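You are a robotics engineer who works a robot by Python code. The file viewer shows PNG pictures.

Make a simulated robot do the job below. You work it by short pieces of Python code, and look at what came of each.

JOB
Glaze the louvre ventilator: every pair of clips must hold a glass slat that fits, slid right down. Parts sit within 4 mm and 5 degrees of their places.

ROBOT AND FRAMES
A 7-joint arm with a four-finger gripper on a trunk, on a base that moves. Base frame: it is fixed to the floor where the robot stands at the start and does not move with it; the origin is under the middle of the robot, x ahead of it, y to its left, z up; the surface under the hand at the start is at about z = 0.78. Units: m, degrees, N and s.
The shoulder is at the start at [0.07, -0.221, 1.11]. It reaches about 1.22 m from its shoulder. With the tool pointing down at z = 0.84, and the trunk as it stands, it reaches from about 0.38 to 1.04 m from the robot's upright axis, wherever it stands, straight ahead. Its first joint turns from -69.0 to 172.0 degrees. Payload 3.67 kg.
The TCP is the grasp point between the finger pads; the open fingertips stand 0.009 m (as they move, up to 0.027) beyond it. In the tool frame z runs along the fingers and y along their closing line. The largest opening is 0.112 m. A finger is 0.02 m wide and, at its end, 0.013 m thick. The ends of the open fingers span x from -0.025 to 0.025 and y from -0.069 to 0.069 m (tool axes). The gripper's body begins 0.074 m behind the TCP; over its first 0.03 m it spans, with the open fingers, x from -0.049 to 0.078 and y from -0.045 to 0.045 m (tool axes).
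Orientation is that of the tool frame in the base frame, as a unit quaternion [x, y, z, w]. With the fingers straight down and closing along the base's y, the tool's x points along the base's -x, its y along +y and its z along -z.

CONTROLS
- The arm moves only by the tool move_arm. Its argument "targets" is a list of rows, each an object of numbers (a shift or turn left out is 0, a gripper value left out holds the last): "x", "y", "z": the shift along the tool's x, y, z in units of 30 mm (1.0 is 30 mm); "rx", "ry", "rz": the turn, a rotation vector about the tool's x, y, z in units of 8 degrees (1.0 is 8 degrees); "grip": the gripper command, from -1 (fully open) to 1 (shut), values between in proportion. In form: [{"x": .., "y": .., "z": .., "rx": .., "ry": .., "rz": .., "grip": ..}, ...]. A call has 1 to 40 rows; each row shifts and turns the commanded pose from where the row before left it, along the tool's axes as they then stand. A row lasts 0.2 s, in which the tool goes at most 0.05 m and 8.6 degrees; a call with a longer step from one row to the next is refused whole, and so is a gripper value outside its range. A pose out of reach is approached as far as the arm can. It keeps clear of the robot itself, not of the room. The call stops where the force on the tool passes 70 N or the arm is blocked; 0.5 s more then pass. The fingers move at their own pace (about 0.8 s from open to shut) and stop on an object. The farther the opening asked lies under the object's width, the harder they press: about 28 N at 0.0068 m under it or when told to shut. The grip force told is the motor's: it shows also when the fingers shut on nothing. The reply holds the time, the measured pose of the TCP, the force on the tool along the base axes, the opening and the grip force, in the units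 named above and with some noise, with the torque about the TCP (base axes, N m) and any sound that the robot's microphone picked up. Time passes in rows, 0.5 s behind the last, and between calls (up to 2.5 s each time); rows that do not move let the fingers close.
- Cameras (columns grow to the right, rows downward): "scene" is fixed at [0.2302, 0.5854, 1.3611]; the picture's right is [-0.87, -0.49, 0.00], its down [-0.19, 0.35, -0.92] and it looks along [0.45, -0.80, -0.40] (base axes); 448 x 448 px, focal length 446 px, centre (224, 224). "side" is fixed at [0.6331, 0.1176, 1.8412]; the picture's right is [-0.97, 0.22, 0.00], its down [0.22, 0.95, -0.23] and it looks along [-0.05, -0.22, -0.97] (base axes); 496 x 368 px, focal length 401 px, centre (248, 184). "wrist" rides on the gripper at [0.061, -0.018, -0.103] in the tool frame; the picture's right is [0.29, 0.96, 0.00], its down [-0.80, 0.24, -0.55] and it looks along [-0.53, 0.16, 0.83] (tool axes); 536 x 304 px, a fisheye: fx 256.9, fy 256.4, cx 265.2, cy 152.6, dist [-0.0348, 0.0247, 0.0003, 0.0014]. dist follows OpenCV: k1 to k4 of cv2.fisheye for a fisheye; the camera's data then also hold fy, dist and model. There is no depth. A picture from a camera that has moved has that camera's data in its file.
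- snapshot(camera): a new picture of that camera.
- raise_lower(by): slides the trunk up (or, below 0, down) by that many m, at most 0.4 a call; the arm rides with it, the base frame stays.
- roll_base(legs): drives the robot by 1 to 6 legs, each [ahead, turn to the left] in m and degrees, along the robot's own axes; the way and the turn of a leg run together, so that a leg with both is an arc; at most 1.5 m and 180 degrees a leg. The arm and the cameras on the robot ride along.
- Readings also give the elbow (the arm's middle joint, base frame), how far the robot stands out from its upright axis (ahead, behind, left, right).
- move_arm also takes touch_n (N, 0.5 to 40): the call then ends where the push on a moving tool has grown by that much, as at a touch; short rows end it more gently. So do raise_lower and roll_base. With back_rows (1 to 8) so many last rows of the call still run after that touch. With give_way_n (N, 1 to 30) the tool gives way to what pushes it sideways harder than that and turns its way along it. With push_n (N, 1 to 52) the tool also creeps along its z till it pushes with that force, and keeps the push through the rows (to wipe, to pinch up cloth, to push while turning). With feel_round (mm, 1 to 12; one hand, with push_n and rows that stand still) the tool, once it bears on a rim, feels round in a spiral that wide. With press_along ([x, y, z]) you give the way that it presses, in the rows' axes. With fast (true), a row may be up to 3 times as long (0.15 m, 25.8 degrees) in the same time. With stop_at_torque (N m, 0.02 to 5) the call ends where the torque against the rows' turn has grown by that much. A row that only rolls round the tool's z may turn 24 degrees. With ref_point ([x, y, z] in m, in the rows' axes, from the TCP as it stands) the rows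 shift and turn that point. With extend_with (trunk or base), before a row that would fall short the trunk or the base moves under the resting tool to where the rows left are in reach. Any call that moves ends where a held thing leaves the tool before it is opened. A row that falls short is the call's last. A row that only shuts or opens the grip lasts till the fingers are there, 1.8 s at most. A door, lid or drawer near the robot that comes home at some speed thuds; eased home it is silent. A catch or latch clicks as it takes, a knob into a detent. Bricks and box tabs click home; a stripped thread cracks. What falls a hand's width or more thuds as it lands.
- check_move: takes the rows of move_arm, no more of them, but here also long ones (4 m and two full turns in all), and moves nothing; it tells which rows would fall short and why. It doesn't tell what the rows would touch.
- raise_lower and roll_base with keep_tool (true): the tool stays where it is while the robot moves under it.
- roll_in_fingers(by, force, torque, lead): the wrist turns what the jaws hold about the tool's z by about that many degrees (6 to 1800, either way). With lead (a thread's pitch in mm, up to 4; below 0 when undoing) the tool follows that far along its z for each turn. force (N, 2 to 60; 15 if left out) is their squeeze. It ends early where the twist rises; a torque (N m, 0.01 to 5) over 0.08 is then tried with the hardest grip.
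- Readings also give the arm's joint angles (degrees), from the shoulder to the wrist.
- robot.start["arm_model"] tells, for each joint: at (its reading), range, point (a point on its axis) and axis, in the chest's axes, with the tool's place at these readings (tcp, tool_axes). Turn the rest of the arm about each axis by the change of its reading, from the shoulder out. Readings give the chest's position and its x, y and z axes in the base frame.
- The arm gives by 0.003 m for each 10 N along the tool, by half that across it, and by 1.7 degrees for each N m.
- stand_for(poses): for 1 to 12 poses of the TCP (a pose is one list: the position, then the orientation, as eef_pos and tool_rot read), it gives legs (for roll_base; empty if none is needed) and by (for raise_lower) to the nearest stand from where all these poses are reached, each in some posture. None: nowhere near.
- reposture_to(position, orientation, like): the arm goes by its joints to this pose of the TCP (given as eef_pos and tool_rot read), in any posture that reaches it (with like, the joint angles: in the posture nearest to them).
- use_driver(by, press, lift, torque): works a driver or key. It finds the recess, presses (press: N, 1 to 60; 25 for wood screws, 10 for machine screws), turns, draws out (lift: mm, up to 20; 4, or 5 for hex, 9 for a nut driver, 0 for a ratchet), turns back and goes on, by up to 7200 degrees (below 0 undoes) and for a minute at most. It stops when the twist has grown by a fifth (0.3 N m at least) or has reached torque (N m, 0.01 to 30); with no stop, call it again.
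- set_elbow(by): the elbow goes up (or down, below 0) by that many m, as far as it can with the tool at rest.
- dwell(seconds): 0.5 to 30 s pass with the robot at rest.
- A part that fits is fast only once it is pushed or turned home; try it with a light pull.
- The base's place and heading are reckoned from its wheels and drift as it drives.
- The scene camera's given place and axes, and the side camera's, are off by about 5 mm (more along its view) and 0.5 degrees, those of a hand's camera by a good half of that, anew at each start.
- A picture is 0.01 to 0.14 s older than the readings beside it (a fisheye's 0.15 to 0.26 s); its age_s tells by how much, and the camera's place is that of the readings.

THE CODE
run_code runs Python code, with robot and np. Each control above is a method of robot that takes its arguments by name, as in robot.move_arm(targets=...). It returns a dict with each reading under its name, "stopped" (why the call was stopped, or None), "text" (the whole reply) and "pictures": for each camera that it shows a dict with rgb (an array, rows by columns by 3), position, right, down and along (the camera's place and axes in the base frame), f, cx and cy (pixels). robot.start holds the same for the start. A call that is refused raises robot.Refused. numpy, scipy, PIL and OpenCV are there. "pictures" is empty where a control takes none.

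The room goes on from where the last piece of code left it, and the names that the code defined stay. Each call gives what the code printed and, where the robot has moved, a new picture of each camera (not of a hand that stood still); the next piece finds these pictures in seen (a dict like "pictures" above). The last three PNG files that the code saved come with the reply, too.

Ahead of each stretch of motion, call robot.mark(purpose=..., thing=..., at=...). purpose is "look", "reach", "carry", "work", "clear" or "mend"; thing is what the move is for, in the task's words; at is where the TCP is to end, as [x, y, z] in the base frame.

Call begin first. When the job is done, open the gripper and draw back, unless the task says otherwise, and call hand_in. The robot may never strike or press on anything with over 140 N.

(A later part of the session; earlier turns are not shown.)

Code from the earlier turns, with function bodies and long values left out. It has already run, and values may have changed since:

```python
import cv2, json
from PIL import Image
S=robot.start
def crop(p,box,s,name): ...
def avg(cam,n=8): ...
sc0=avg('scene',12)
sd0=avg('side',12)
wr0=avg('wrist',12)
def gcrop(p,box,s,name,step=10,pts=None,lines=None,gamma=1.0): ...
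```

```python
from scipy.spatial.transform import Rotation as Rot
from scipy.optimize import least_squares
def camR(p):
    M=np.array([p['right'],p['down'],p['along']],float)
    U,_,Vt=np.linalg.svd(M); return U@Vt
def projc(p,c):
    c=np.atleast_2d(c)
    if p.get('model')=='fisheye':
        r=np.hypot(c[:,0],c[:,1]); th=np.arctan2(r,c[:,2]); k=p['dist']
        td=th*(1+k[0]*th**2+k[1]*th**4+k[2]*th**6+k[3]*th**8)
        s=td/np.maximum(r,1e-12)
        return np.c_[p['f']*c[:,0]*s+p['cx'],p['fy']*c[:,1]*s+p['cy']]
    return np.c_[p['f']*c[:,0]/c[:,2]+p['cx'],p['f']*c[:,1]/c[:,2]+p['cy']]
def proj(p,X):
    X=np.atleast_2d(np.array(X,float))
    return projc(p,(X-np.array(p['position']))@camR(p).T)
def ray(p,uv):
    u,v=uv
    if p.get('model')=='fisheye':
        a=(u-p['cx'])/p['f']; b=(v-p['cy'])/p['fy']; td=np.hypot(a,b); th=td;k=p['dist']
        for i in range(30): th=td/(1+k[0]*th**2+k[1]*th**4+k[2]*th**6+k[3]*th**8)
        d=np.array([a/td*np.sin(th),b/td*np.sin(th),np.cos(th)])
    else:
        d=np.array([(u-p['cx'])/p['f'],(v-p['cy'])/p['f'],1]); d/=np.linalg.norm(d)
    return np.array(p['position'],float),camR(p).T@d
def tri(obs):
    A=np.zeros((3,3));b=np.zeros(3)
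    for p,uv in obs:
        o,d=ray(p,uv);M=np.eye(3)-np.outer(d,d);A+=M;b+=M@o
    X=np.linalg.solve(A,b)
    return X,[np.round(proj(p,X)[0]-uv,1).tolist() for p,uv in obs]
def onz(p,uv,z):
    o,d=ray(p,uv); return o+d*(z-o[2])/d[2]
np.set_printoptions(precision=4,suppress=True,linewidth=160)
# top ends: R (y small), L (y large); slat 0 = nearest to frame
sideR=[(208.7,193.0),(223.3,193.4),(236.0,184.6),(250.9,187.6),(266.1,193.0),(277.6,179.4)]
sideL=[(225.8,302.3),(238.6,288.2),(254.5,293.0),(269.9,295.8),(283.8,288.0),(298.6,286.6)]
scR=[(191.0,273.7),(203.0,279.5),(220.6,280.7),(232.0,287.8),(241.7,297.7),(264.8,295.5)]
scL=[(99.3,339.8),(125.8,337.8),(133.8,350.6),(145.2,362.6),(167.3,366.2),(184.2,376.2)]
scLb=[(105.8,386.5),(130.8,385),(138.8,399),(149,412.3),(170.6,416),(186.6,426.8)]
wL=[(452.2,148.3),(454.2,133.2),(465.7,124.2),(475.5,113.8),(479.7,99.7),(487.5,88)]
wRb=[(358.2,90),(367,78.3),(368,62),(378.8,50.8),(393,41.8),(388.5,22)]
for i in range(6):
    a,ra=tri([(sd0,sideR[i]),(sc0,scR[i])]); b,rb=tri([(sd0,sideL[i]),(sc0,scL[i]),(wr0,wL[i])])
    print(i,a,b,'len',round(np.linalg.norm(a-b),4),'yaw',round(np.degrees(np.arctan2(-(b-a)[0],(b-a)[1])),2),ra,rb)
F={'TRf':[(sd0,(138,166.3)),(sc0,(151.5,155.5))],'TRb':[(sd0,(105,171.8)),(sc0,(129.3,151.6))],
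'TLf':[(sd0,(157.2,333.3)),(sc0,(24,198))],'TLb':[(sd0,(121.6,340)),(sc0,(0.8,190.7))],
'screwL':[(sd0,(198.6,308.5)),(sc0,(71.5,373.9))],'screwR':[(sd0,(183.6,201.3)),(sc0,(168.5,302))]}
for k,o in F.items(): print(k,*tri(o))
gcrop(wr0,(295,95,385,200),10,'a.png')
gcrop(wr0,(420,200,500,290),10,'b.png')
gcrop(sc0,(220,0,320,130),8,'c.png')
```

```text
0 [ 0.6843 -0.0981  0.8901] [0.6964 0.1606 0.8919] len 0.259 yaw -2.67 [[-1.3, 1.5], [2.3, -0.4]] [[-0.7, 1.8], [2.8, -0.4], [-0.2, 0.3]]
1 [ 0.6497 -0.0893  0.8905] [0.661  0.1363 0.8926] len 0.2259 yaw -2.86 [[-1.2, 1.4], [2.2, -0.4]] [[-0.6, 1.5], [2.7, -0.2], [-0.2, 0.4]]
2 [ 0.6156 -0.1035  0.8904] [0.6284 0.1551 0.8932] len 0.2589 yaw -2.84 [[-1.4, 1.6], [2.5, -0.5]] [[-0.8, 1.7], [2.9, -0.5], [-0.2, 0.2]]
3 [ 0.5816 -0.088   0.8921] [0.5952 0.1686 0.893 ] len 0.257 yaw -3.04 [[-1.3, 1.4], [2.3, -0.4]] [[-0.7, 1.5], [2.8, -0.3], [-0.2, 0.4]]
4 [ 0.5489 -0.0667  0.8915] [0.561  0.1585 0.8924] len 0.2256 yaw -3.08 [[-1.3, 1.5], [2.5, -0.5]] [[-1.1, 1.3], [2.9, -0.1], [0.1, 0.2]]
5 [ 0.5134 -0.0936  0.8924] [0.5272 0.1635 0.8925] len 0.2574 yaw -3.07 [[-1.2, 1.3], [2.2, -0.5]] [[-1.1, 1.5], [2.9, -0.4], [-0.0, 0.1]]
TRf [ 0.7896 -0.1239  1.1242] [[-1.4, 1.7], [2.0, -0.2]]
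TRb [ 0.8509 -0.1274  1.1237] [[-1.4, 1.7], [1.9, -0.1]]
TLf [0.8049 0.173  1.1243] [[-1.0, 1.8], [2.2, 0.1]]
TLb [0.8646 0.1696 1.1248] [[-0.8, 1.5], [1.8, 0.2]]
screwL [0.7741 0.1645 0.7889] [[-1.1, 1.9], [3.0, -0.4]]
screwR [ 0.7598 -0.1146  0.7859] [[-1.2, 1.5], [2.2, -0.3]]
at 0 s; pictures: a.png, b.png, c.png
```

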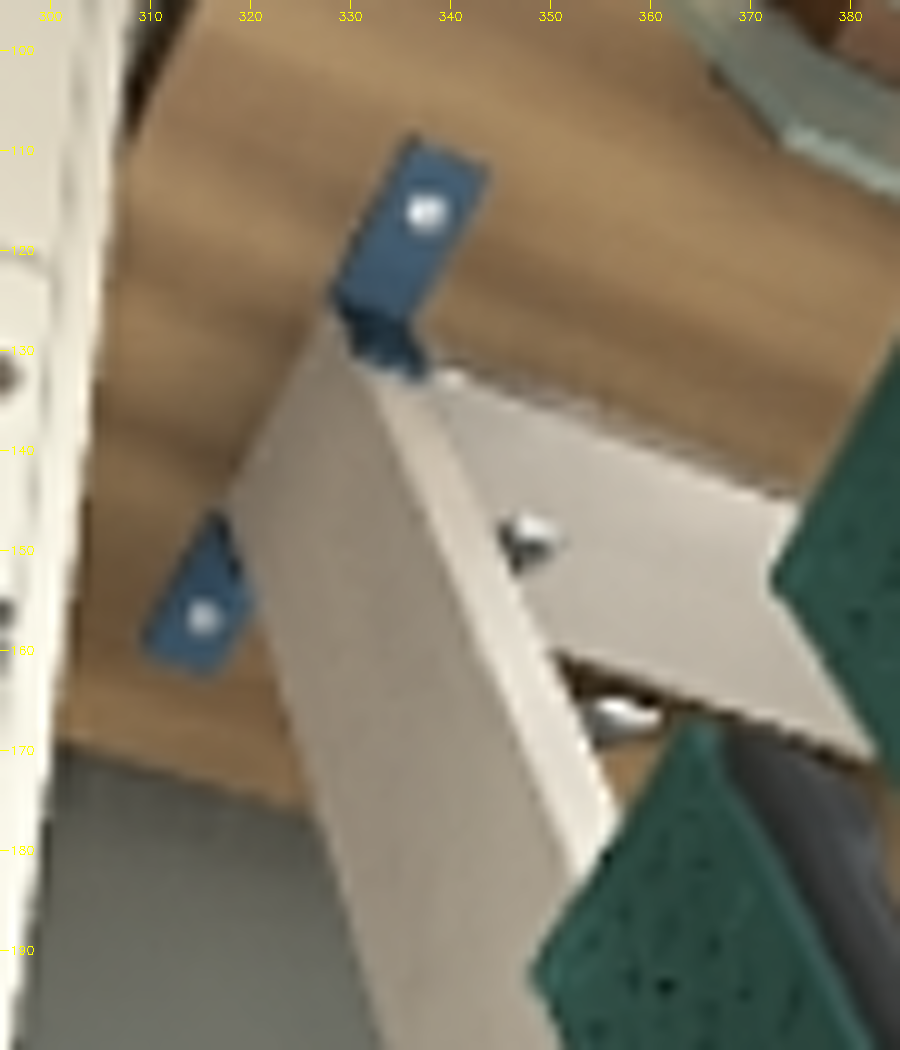

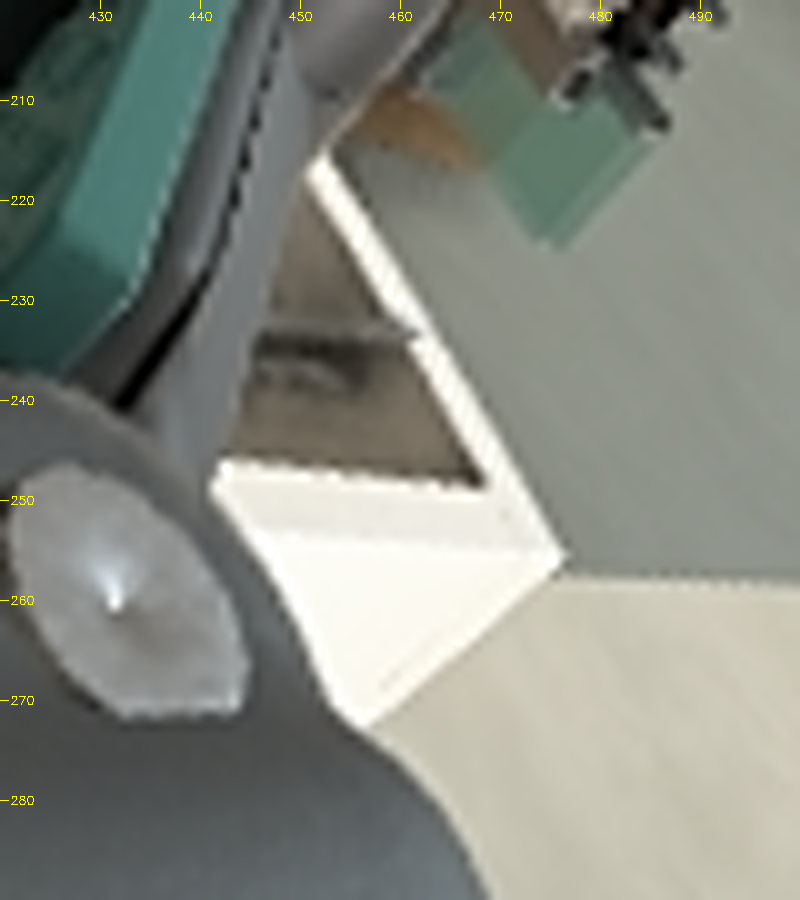

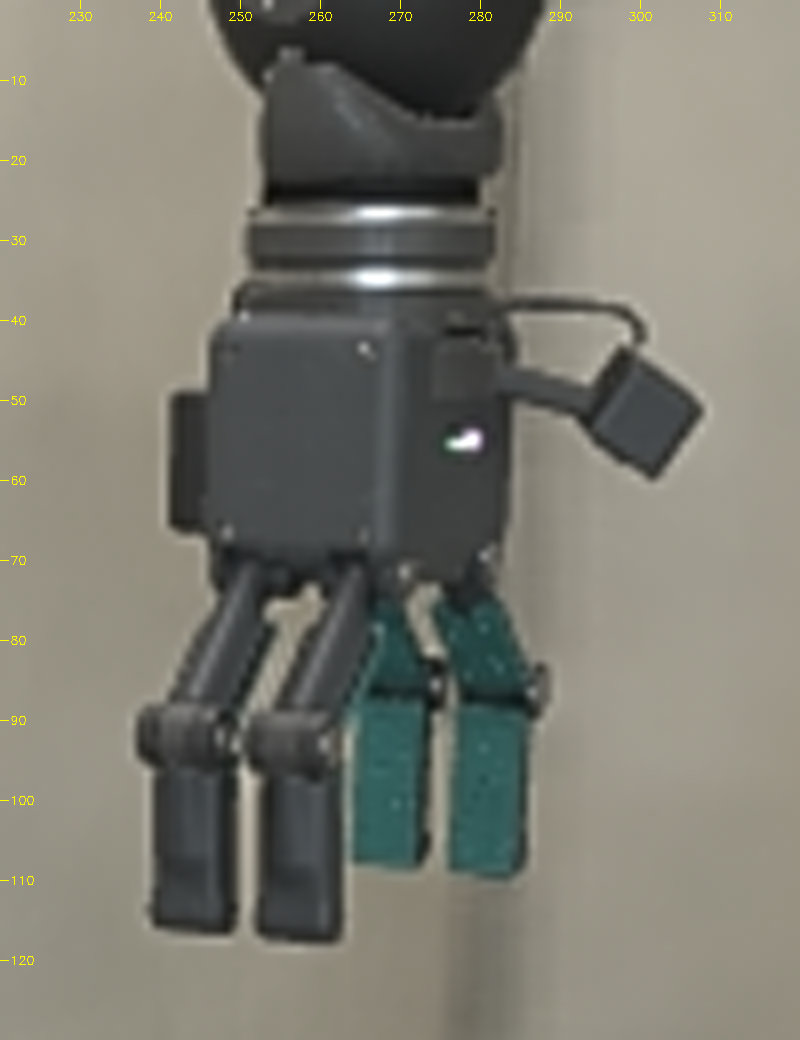

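```python
# parametric bundle adjustment
P0=dict(fx=0.797,fy=0.025,fz=0.78,yaw=-2.9,Wo=0.297,Wi=0.262,D=0.06,H=0.344,hd=0.018,
        lipx=-0.005,lipz=0.08,pitch=0.07,lipw=0.012,sx=0.032,sz=0.005)
for c in('sc','sd','wr'):
    for k in('tx','ty','tz','rx','ry','rz'): P0[c+k]=0.
def adj(p,P,c):
    q={k:v for k,v in p.items() if k not in('rgb','f32')}
    R=camR(p); R2=Rot.from_rotvec(np.radians([P[c+'rx'],P[c+'ry'],P[c+'rz']])).as_matrix()@R
    q['position']=np.array(p['position'])+R.T@np.array([P[c+'tx'],P[c+'ty'],P[c+'tz']])
    q['right'],q['down'],q['along']=R2
    return q
def FW(P,l):
    a=np.radians(P['yaw']);R=np.array([[np.cos(a),-np.sin(a),0],[np.sin(a),np.cos(a),0],[0,0,1]])
    return np.array(l,float)@R.T+np.array([P['fx'],P['fy'],P['fz']])
def fpt(P,n):
    if n in FREE: return np.array([P[n+'x'],P[n+'y'],P[n+'z']])
    s=1 if 'L' in n else -1
    if n[0]=='T': return FW(P,[0 if n[2]=='f' else P['D'],s*P['Wo']/2,P['H']])
    if n[0]=='B': return FW(P,[0 if n[2]=='f' else P['D'],s*P['Wo']/2,0])
    if n[0]=='I': return FW(P,[0,s*P['Wi']/2,P['H']-P['hd']])
    if n.startswith('screw'): return FW(P,[-P['sx'] if n[-1]=='f' else P['D']+P['sx'],s*(P['Wo']+P['Wi'])/4,P['sz']])
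    if n.startswith('lip'): return FW(P,[P['lipx'],s*(P['Wi']/2-(P['lipw'] if n[5]=='i' else 0)),P['lipz']+int(n[4])*P['pitch']])
V={'sc0':(sc0,'sc'),'sd0':(sd0,'sd'),'wr0':(wr0,'wr')}
OBS=[('TRf','sd0',138,166.3),('TRf','sc0',151.5,155.5),('TRb','sd0',105,171.8),('TRb','sc0',129.3,151.6),
('TLf','sd0',157.2,333.3),('TLf','sc0',24,198),('TLf','wr0',476.6,255.5),('TLb','sd0',121.6,340),('TLb','sc0',0.8,190.7),
('screwLf','sd0',198.6,308.5),('screwLf','sc0',71.5,373.9),('screwRf','sd0',183.6,201.3),('screwRf','sc0',168.5,302),('screwRf','wr0',337.6,116.2),
('screwRb','wr0',315.2,156.8),('screwRb','sc0',129.5,287.2),('screwLb','sc0',29.3,350.7),
('ILf','sc0',35.7,204.9),('IRf','sc0',146,166.3),('ILf','wr0',468.8,249),('BLb','sc0',35.8,361),('BLf','sc0',56,372.5),
('lipL3i','sc0',49,226),('lipL2i','sc0',54.8,259.8),('lipL1i','sc0',60,291.5),('lipL0i','sc0',65,321.3),
('lipL3o','sc0',41.3,228.8),('lipL2o','sc0',47.6,263),('lipL1o','sc0',53.3,295.2),('lipL0o','sc0',58.5,325.5),
('lipR3o','sc0',150,185),('lipR2o','sc0',152,213.2),('lipR1o','sc0',153.6,240),('lipR0o','sc0',155.2,265),
('lipR3o','sd0',149.6,182.2),('lipR2o','sd0',156.8,188.8),('lipR1o','sd0',162.7,194.6),('lipR0o','sd0',168.4,199.7),
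('lipL3o','sd0',166.4,317.8),('lipL3i','sd0',165.6,310.6)]
FREE=set()
def addfree(n,obs):
    X,_=tri([(V[v][0],(a,b)) for v,a,b in obs]); FREE.add(n)
    for k,x in zip('xyz',X): P0[n+k]=x
    for v,a,b in obs: OBS.append((n,v,a,b))
for i in range(6):
    addfree(f's{i}r',[('sd0',*sideR[i]),('sc0',*scR[i])]); addfree(f's{i}l',[('sd0',*sideL[i]),('sc0',*scL[i]),('wr0',*wL[i])])
PRI={'fz':(0.78,0.004)}
for c,s in(('sc',1),('sd',1),('wr',.55)):
    for k in('tx','ty'): PRI[c+k]=(0,0.003*s)
    PRI[c+'tz']=(0,0.006*s)
    for k in('rx','ry','rz'): PRI[c+k]=(0,0.3*s)
def solve(P0):
    ks=list(P0)
    def res(x):
        P=dict(zip(ks,x)); C={v:adj(p,P,c) for v,(p,c) in V.items()}
        r=[(proj(C[v],fpt(P,n))[0]-(a,b))/0.4 for n,v,a,b in OBS]
        return np.r_[np.concatenate(r),[(P[k]-m)/s for k,(m,s) in PRI.items()]]
    s=least_squares(res,[P0[k] for k in ks],x_scale='jac')
    sd=np.sqrt(np.diag(np.linalg.pinv(s.jac.T@s.jac)))
    return dict(zip(ks,s.x)),dict(zip(ks,sd)),s.fun
P,SD,r=solve(P0)
for k in list(P)[:33]: print(k,round(P[k],4),round(SD[k],4),end=' | ')
print('\nrms',np.sqrt(np.mean(r**2))*.4)
for i in range(6):
    a=fpt(P,f's{i}r');b=fpt(P,f's{i}l');print(i,(a+b)/2,np.linalg.norm(a-b))
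C={v:adj(p,P,c) for v,(p,c) in V.items()}
def toF(P,X):
    a=np.radians(P['yaw']);R=np.array([[np.cos(a),-np.sin(a),0],[np.sin(a),np.cos(a),0],[0,0,1]])
    return (np.array(X)-np.array([P['fx'],P['fy'],P['fz']]))@R
def onFy(P,cam,uv,y):
    o,d=ray(cam,uv);a=toF(P,o);b=toF(P,o+d)-a; return a+b*(y-a[1])/b[1]
for uv,y in[((150,185),0),((128.5,208),0),((124.5,211),.012),((122,207.5),.012),((138,186),.012),((142.5,184),0),((155.2,265),0),((135.3,282),0)]:
    print(uv,onFy(P,C['sc0'],uv,-P['Wi']/2+y))
for i in range(6):
    b=toF(P,fpt(P,f's{i}l')); print(b,onFy(P,C['sc0'],scLb[i],b[1]))
```

```text
fx 0.7964 0.0021 | fy 0.027 0.002 | fz 0.7837 0.0027 | yaw -3.2086 0.1637 | Wo 0.2954 0.0014 | Wi 0.2607 0.0012 | D 0.0599 0.0006 | H 0.34 0.0017 | hd 0.0177 0.0006 | lipx -0.0059 0.0004 | lipz 0.0964 0.0009 | pitch 0.0622 0.0004 | lipw 0.0136 0.0004 | sx 0.0303 0.0005 | sz 0.0042 0.0008 | sctx 0.0014 0.0021 | scty 0.0033 0.0022 | sctz -0.0011 0.004 | scrx -0.1626 0.1037 | scry -0.1354 0.1386 | scrz 0.0697 0.0984 | sdtx -0.0006 0.0021 | sdty 0.0013 0.002 | sdtz 0.0032 0.0036 | sdrx 0.3297 0.1014 | sdry 0.0581 0.1214 | sdrz -0.003 0.1576 | wrtx -0.0006 0.0015 | wrty 0.0005 0.0015 | wrtz -0.0015 0.0022 | wrrx 0.0286 0.1369 | wrry 0.0332 0.1442 | wrrz -0.0321 0.117 | 
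rms 0.20485878105917982
0 [0.6898 0.0341 0.8906] 0.2574801645047257
1 [0.6549 0.0263 0.8912] 0.22451693478871626
2 [0.6215 0.0288 0.8914] 0.25746708438006854
3 [0.5879 0.0433 0.8921] 0.2556580482932398
4 [0.5545 0.0489 0.8916] 0.2243107014762495
5 [0.5198 0.0381 0.892 ] 0.25608656868392593
(150, 185) [-0.0063 -0.1304  0.2832]
(128.5, 208) [ 0.0605 -0.1304  0.2185]
(124.5, 211) [ 0.0612 -0.1184  0.2153]
(122, 207.5) [ 0.0677 -0.1184  0.2221]
(138, 186) [ 0.0159 -0.1184  0.2804]
(142.5, 184) [ 0.0142 -0.1304  0.2817]
(155.2, 265) [-0.0058 -0.1304  0.0966]
(135.3, 282) [ 0.0598 -0.1304  0.032 ]
[-0.1073  0.1299  0.1072] [-0.1081  0.1299  0.0079]
[-0.1414  0.1037  0.1079] [-0.1419  0.1037  0.0074]
[-0.175   0.1208  0.1084] [-0.1759  0.1208  0.0079]
[-0.209   0.1324  0.1083] [-0.2082  0.1324  0.0065]
[-0.2426  0.1205  0.108 ] [-0.2432  0.1205  0.0076]
[-0.2768  0.1237  0.1079] [-0.2774  0.1237  0.0073]
at 0 s; pictures: none, as the robot has not moved
```

```python
AM=S['arm_model']
def fk(q,chest=(0,0,1.111)):
    T=np.eye(4);pts=[]
    for i in range(7):
        p=np.array(AM['point'][i]);a=np.array(AM['axis'][i]);a=a/np.linalg.norm(a)
        pts.append(T[:3,:3]@p+T[:3,3]+chest)
        R=Rot.from_rotvec(a*np.radians(q[i]-AM['at'][i])).as_matrix();M=np.eye(4);M[:3,:3]=R;M[:3,3]=p-R@p;T=T@M
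    return T[:3,:3]@AM['tcp']+T[:3,3]+chest,T[:3,:3]@np.array(AM['tool_axes']).T,np.array(pts)
def Rtool(yaw,tilt):
    # tool x to the right (-y), z down and tilted ahead by tilt
    t=np.radians(tilt);x=np.array([0,-1.,0]);z=np.array([np.sin(t),0,-np.cos(t)]);y=np.cross(z,x)
    return Rot.from_euler('z',yaw,degrees=True).as_matrix()@np.c_[x,y,z]
def mkrows(p0,R0,poses,grips=None):
    rows=[];p=np.array(p0,float);R=R0
    for i,(q,Q) in enumerate(poses):
        d=R.T@(np.array(q)-p)/0.03; w=np.degrees(Rot.from_matrix(R.T@Q).as_rotvec())/8
        r=dict(x=d[0],y=d[1],z=d[2],rx=w[0],ry=w[1],rz=w[2]); r={k:float(v) for k,v in r.items()}
        if grips is not None and grips[i] is not None: r['grip']=float(grips[i])
        rows.append(r);p=np.array(q,float);R=Q
    return rows
def pose(r): return np.array(r['eef_pos']),Rot.from_quat(r['tool_rot']).as_matrix()
p0,R0=pose(S)
Rg=Rtool(-3.1,0);Ri=Rtool(-3.1,45)
def lipc(P,k): return FW(P,[P['lipx'],0,P['lipz']+k*P['pitch']])
for k,s in enumerate([0,2,3,5]):
    c=(fpt(P,f's{s}r')+fpt(P,f's{s}l'))/2
    L=lipc(P,k)
    ps=[(c+[0,0,.06],Rg),(c-[0,0,.0],Rg),(c+[0,0,.12],Rg),(L-Ri[:,2]*.12,Ri),(L,Ri)]
    r=robot.check_move(targets=mkrows(p0,R0,ps)); print(k,r['text'] if 'text' in r else r)
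print(r)
```

```text
0 would fall short: row 4 (row 4: the arm would meet the robot's body; short by 0.025 m and 22.0 degrees; another posture of the arm reaches the last pose; with extend_with the robot looks for a place from which the rows are in reach)
1 would fall short: row 4 (row 4: the arm would meet the robot's body; short by 0.036 m and 19.0 degrees; another posture of the arm reaches the last pose; with extend_with the robot looks for a place from which the rows are in reach)
2 would fall short: row 4 (row 4: the arm would meet the robot's body; short by 0.055 m and 17.0 degrees; another posture of the arm reaches the last pose; with extend_with the robot looks for a place from which the rows are in reach)
3 every row is in reach
{'stopped': None, 'text': 'every row is in reach', 'every row is in reach': '', 'pictures': {}}
at 0 s; pictures: scene, wrist, side
```

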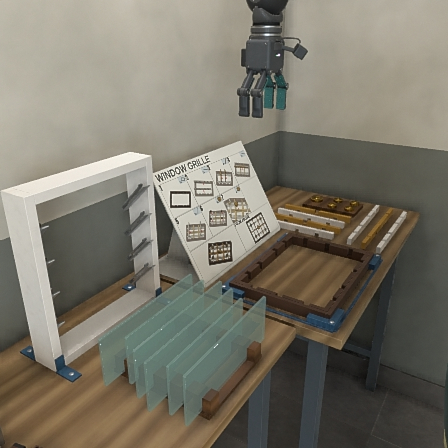

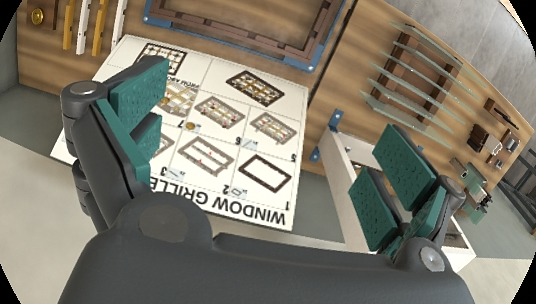

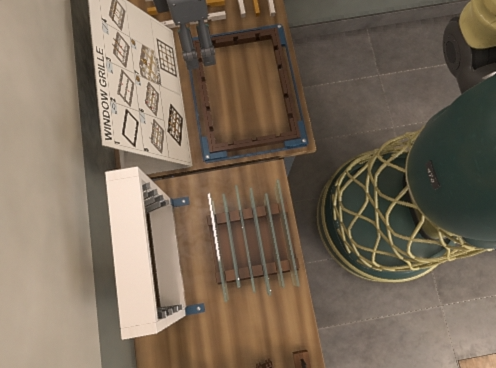

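```python
lo=np.array(AM['range'])[:,0];hi=np.array(AM['range'])[:,1]
def swivel(pts):
    s,e,w=pts[1],pts[3],pts[5];n=(w-s)/np.linalg.norm(w-s);u=np.array([0,0,1.]);u-=n*(u@n);u/=np.linalg.norm(u);v=np.cross(n,u)
    return np.degrees(np.arctan2((e-s)@v,(e-s)@u))
def ik(p,R,sw,q0,chest=(0,0,1.111)):
    def res(q):
        a,A,pts=fk(q,chest);return np.r_[(a-p)*100,Rot.from_matrix(A@R.T).as_rotvec()*30,(swivel(pts)-sw)*.1]
    s=least_squares(res,np.clip(q0,lo+.1,hi-.1),bounds=(lo,hi));return s.x,s.cost
print(swivel(fk(AM['at'])[2]))
allp=[]
np.set_printoptions(precision=3)
for sw in(20,40,60):
    print('sw',sw);q=np.array(AM['at'])
    for k,s in [(0,0),(3,5)]:
        c=(fpt(P,f's{s}r')+fpt(P,f's{s}l'))/2;L=lipc(P,k)
        for pp,RR in [(np.array([.66,-.16,1.08]),Rg),(c,Rg),(c+[0,0,.12],Rg),(L-Ri[:,2]*.12,Ri),(L,Ri)]:
            q,cost=ik(pp,RR,sw,q);print(pp,np.round(q),round(cost,3),fk(q)[2][3])
            if sw==20: allp.append(list(pp)+list(Rot.from_matrix(RR).as_quat()))
np.set_printoptions(precision=4)
print(robot.stand_for(poses=[[float(x) for x in a] for a in allp]))
```

```text
-0.6505098549668024
sw 20
[ 0.66 -0.16  1.08] [157.  14.  18. 112. -24. -53. -59.] 0.0 [ 0.297 -0.332  1.567]
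[0.69  0.034 0.891] [136.  -0.  30. 105. -32. -40. -39.] 0.0 [ 0.455 -0.2    1.461]
[0.69  0.034 1.011] [144.   2.  32. 103. -26. -50. -43.] 0.0 [ 0.398 -0.222  1.516]
[0.706 0.032 0.965] [ 143.    0.   35.  123. -117.  -42.   42.] 0.0 [ 0.404 -0.202  1.511]
[0.791 0.027 0.88 ] [ 132.   -2.   29.  111. -124.  -39.   44.] 0.0 [ 0.476 -0.183  1.435]
[ 0.66 -0.16  1.08] [157.  14.  18. 112. -24. -53. -59.] 0.0 [ 0.297 -0.332  1.567]
[0.52  0.038 0.892] [144.   0.  36. 126. -43. -30. -18.] 0.0 [ 0.4   -0.2    1.514]
[0.52  0.038 1.012] [154.   5.  39. 124. -30. -42. -29.] 0.0 [ 0.32  -0.244  1.568]
[0.706 0.032 1.151] [158.   7.  39. 118. -87. -40.  11.] 0.0 [ 0.291 -0.26   1.582]
[0.791 0.027 1.067] [147.   3.  34. 111. -98. -36.  17.] 0.0 [ 0.376 -0.228  1.533]
sw 40
[ 0.66 -0.16  1.08] [150.  28.  33. 112. -44. -62. -43.] 0.0 [ 0.33  -0.447  1.502]
[0.69  0.034 0.891] [127.  12.  44. 105. -56. -51. -22.] 0.0 [ 0.498 -0.303  1.397]
[0.69  0.034 1.011] [135.  14.  47. 103. -47. -60. -27.] 0.0 [ 0.45  -0.32   1.454]
[0.706 0.032 0.965] [ 132.   13.   47.  123. -118.  -58.   31.] 0.0 [ 0.465 -0.312  1.438]
[0.791 0.027 0.88 ] [ 123.   11.   42.  111. -125.  -53.   31.] 0.0 [ 0.518 -0.294  1.368]
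[ 0.66 -0.16  1.08] [150.  28.  33. 112. -44. -62. -43.] 0.0 [ 0.33  -0.447  1.502]
[0.52  0.038 0.892] [133.  13.  47. 126. -65. -45.  -1.] 0.0 [ 0.464 -0.311  1.44 ]
[0.52  0.038 1.012] [142.  17.  52. 124. -51. -54. -10.] 0.0 [ 0.398 -0.346  1.497]
[0.706 0.032 1.151] [146.  18.  53. 118. -96. -58.  10.] 0.0 [ 0.371 -0.356  1.515]
[0.791 0.027 1.067] [ 137.   15.   48.  111. -105.  -53.   12.] 0.0 [ 0.436 -0.329  1.466]
sw 60
[ 0.66 -0.16  1.08] [137.  40.  52. 112. -58. -76. -31.] 0.0 [ 0.371 -0.531  1.403]
[0.69  0.034 0.891] [114.  21.  60. 105. -72. -66. -14.] 0.0 [ 0.53  -0.38   1.298]
[0.69  0.034 1.011] [122.  22.  64. 103. -63. -73. -17.] 0.0 [ 0.498 -0.389  1.358]
[0.706 0.032 0.965] [ 118.   23.   62.  123. -123.  -74.   21.] 0.0 [ 0.512 -0.394  1.327]
[0.791 0.027 0.88 ] [ 110.   21.   58.  111. -130.  -67.   19.] 0.0 [ 0.543 -0.378  1.264]
[ 0.66 -0.16  1.08] [137.  40.  52. 112. -58. -76. -31.] 0.0 [ 0.371 -0.531  1.403]
[0.52  0.038 0.892] [118.  23.  62. 126. -77. -63.   7.] 0.0 [ 0.512 -0.394  1.326]
[0.52  0.038 1.012] [126.  26.  68. 124. -64. -69.   1.] 0.0 [ 0.467 -0.415  1.387]
[0.706 0.032 1.151] [ 130.   26.   71.  118. -104.  -75.    7.] 0.0 [ 0.446 -0.418  1.413]
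[0.791 0.027 1.067] [ 123.   24.   65.  111. -112.  -69.    6.] 0.0 [ 0.489 -0.401  1.364]
{'stopped': None, 'text': 'legs: []\nby: 0.1', 'legs': [], 'by': 0.1, 'pictures': {}}
at 0 s; pictures: scene, wrist, side
```

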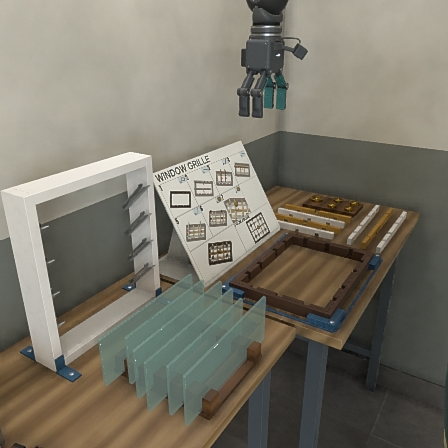

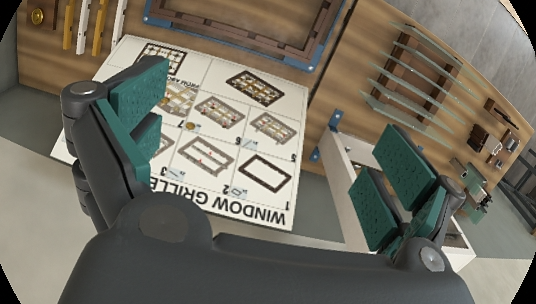

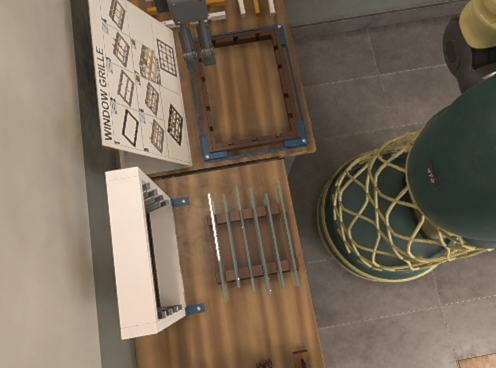

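```python
pT,RT=pose(S)
w0=S['pictures']['wrist']
camt=RT.T@(np.array(w0['position'])-pT); camRt=camR(w0)@RT
print(camt,camRt)
def wcam(p,R):
    q={k:v for k,v in w0.items() if k!='rgb'};q['position']=p+R@camt;q['right'],q['down'],q['along']=camRt@R.T;return q
def seg(a,b,n=8): return np.linspace(a,b,n)
def wire(P,slats=range(6)):
    Ls=[]
    for x in(0,P['D']):
        for W,z0,z1 in((P['Wo'],0,P['H']),(P['Wi'],P['hd'],P['H']-P['hd'])):
            c=[[x,-W/2,z0],[x,W/2,z0],[x,W/2,z1],[x,-W/2,z1]]
            for i in range(4): Ls.append(FW(P,seg(c[i],c[(i+1)%4])))
    for k in range(4):
        for s in(-1,1):
            for w in(0,P['lipw']):
                a=np.array([P['lipx'],s*(P['Wi']/2-w),P['lipz']+k*P['pitch']]);Ls.append(FW(P,seg(a,a+[.066,0,-.066])))
    for i in slats:
        a=fpt(P,f's{i}r');b=fpt(P,f's{i}l');d=np.array([0,0,-.1]);Ls+=[seg(a,b),seg(a,a+d),seg(b,b+d)]
    return Ls
for n,pp in zip('abc',[(.655,-.17,1.10),(.675,-.06,1.02),(.69,.034,.94)]):
    cam=wcam(np.array(pp),Rg)
    gcrop(wr0,(0,0,536,304),2,n+'.png',step=0,lines=[proj(cam,l) for l in wire(P)])
```

```text
[ 0.0611 -0.0179 -0.1035] [[ 0.2879  0.9577  0.    ]
 [-0.7972  0.2397 -0.554 ]
 [-0.5306  0.1595  0.8325]]
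at 0 s; pictures: a.png, b.png, c.png
```

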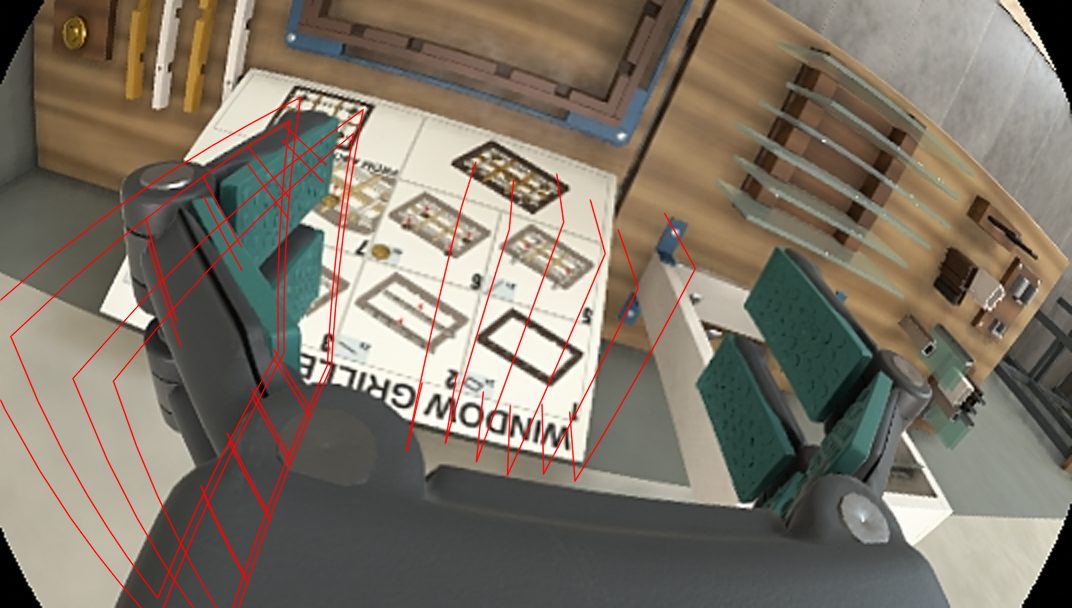

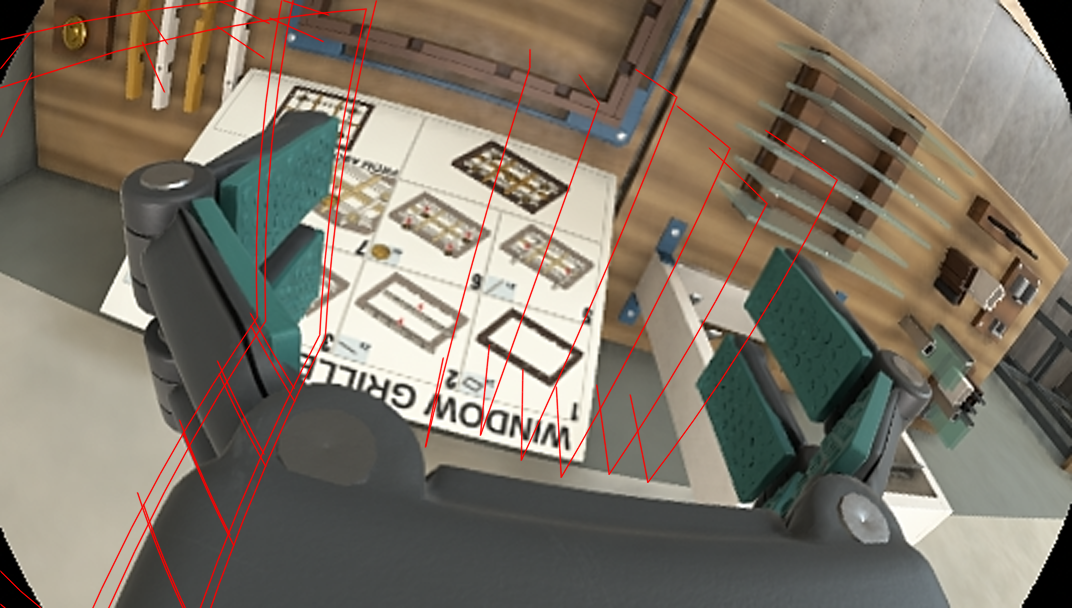

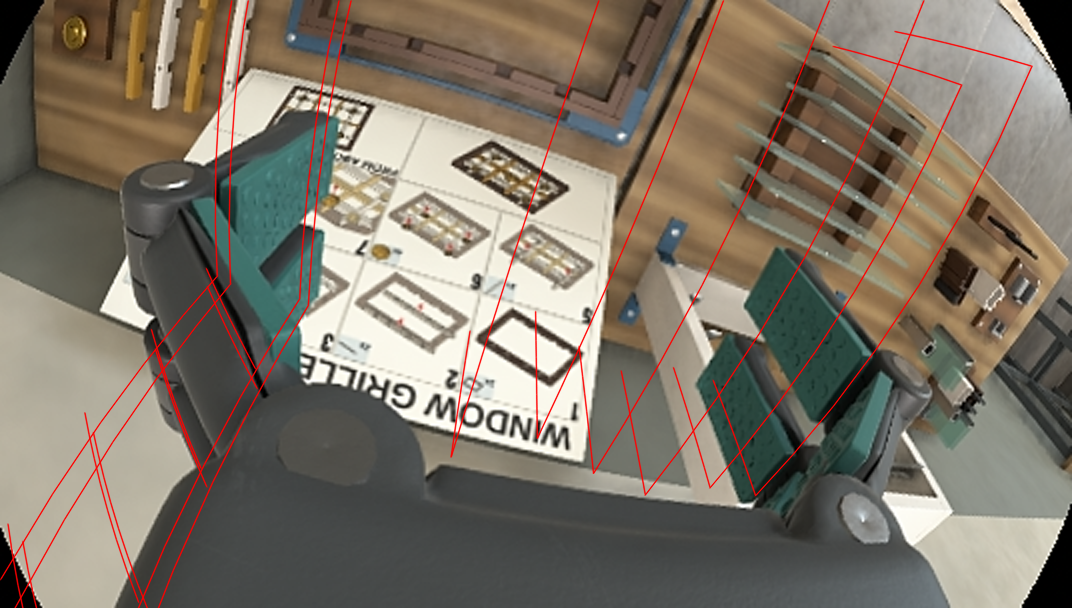

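```python
for n,pp,yw in zip('abc',[(.65,-.20,1.12),(.655,-.16,1.09),(.66,-.14,1.08)],[-48,-38,-55]):
    cam=wcam(np.array(pp),Rtool(yw,0))
    gcrop(wr0,(0,0,536,304),2,n+'.png',step=0,lines=[proj(cam,l) for l in wire(P)])
```

```text
at 0 s; pictures: a.png, b.png, c.png
```

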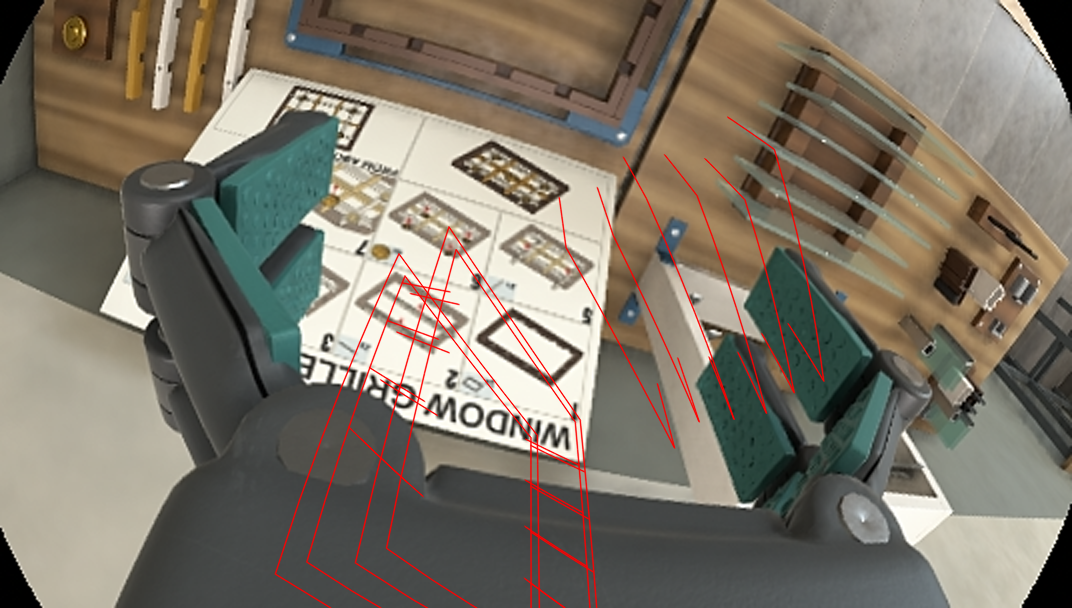

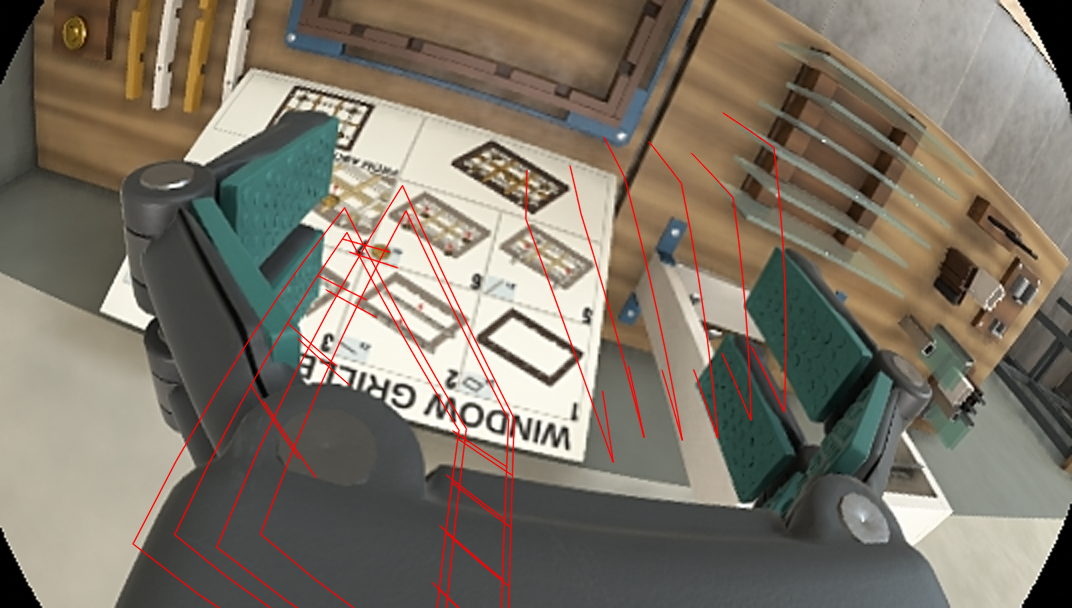

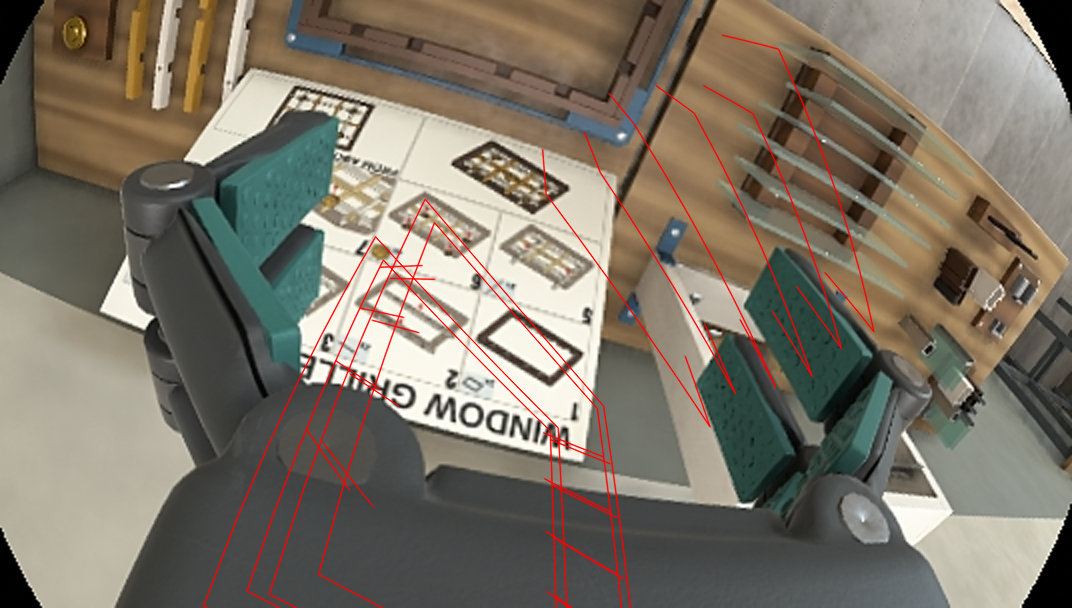

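```python
p1=np.array([.66,-.14,1.08]);R1=Rtool(-38,0)
q1,cost=ik(p1,R1,45,np.array([150,28,33,112,-44,-62,-20.]));print(q1,cost)
path=np.array([fk(np.array(AM['at'])*(1-t)+q1*t)[0] for t in np.linspace(0,1,6)]);print(path)
assert path[:,0].max()<0.72 and path[:,2].min()>1.07
robot.mark(purpose='reach',thing='glass slat nearest the ventilator',at=[0.690,0.034,0.89])
r=robot.reposture_to(position=p1.tolist(),orientation=Rot.from_matrix(R1).as_quat().tolist(),like=q1.tolist())
print(r['text']); last=r
```

```text
[146.3035  30.1063  39.1505 111.3265 -47.8309 -65.3489  -2.4999] 1.8395304908695317e-26
[[ 0.6329 -0.3187  1.2009]
 [ 0.6379 -0.277   1.1467]
 [ 0.6403 -0.2369  1.1078]
 [ 0.6436 -0.1995  1.0839]
 [ 0.6497 -0.1665  1.0748]
 [ 0.66   -0.14    1.08  ]]
time: 2.6
eef_pos: [0.6594, -0.1404, 1.0791]
tool_rot: [-0.438, 0.899, 0.002, -0.001]
ft_force: [0.5, 0.0, 0.5]
ft_torque: [-0.01, -0.04, 0.0]
grip_width: 0.1122
grasp_force: 0.1
joint angles: [147.2, 29.2, 37.9, 111.2, -46.4, -64.6, -3.5]
elbow: [0.3473, -0.4545, 1.4838]
trunk travel left (down, up): [-0.558, 0.282]
robot x, y, heading: [-0.0017, -0.001, 0.0]
stands out: [0.735, 0.28, 0.3, 0.549]
chest position: [0.0007, -0.0005, 1.1095]
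chest axes: [[1.0, 0.0, 0.0], [0.0, 1.0, 0.0005], [0.0, -0.0005, 1.0]]
at 3 s; pictures: scene, wrist, side
```

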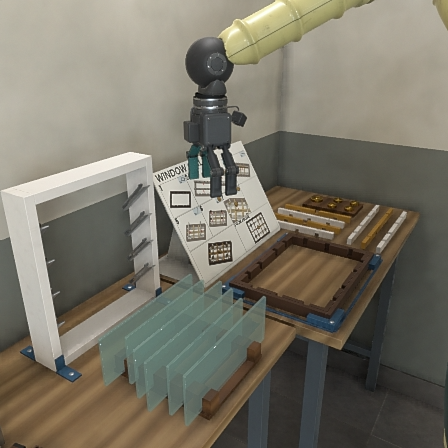

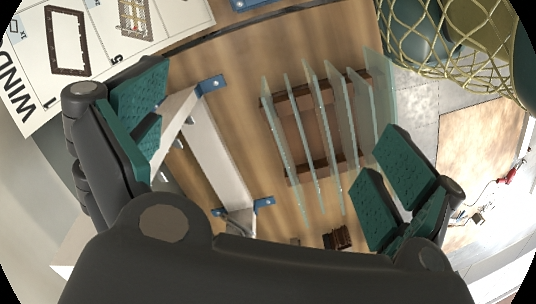

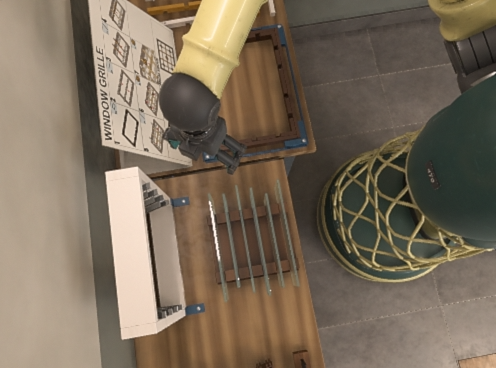

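```python
def avg(cam,n=8):
    ims=[];ps=[]
    for i in range(n):
        p=robot.snapshot(camera=cam)['pictures'][cam]
        ims.append(np.asarray(p['rgb']).astype(np.float32));ps.append([p[k] for k in('position','right','down','along')])
    q=dict(p); q['f32']=np.mean(ims,0); q['rgb']=np.clip(q['f32']+.5,0,255).astype(np.uint8)
    q['position'],q['right'],q['down'],q['along']=np.mean(ps,0); q['psd']=np.std(ps,0).max(1)
    return q
wr1=avg('wrist',10);sc1=avg('scene',3);sd1=avg('side',3);print(wr1['psd'],wr1['position'],wcam(*pose(last))['position'])
pose1=pose(last)
cam=adj(wr1,P,'wr')
names=['screwLf','screwRf','screwLb']+[f's{i}{e}' for i in range(6) for e in 'rl']+['lipR0i','lipR1i','lipR2i','lipL0i','lipL0o']
for n in names: print(n,proj(cam,fpt(P,n))[0].round(1),end='; ')
gcrop(wr1,(250,35,400,135),8,'a.png')
gcrop(wr1,(200,165,360,250),8,'b.png')
gcrop(wr1,(140,60,240,190),8,'c.png')
```

```text
[0. 0. 0. 0.] [ 0.6364 -0.201   1.183 ] [ 0.6362 -0.1998  1.1825]
screwLf [267.5 201.9]; screwRf [215.1  83.6]; screwLb [217.4 212.9]; s0r [260.8  98.4]; s0l [307.2 228.1]; s1r [289.7  95.3]; s1l [323.3 214.9]; s2r [312.5  76.3]; s2l [343.1 216.3]; s3r [342.3  79.6]; s3l [361.5 215.2]; s4r [369.2  87.4]; s4l [378.6 205.6]; s5r [390.1  61.2]; s5l [395.6 201.3]; lipR0i [194.1 125.4]; lipR1i [182.1 150.2]; lipR2i [166.6 184.8]; lipL0i [252.  230.9]; lipL0o [254.5 235. ];
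at 3 s; pictures: a.png, b.png, c.png
```

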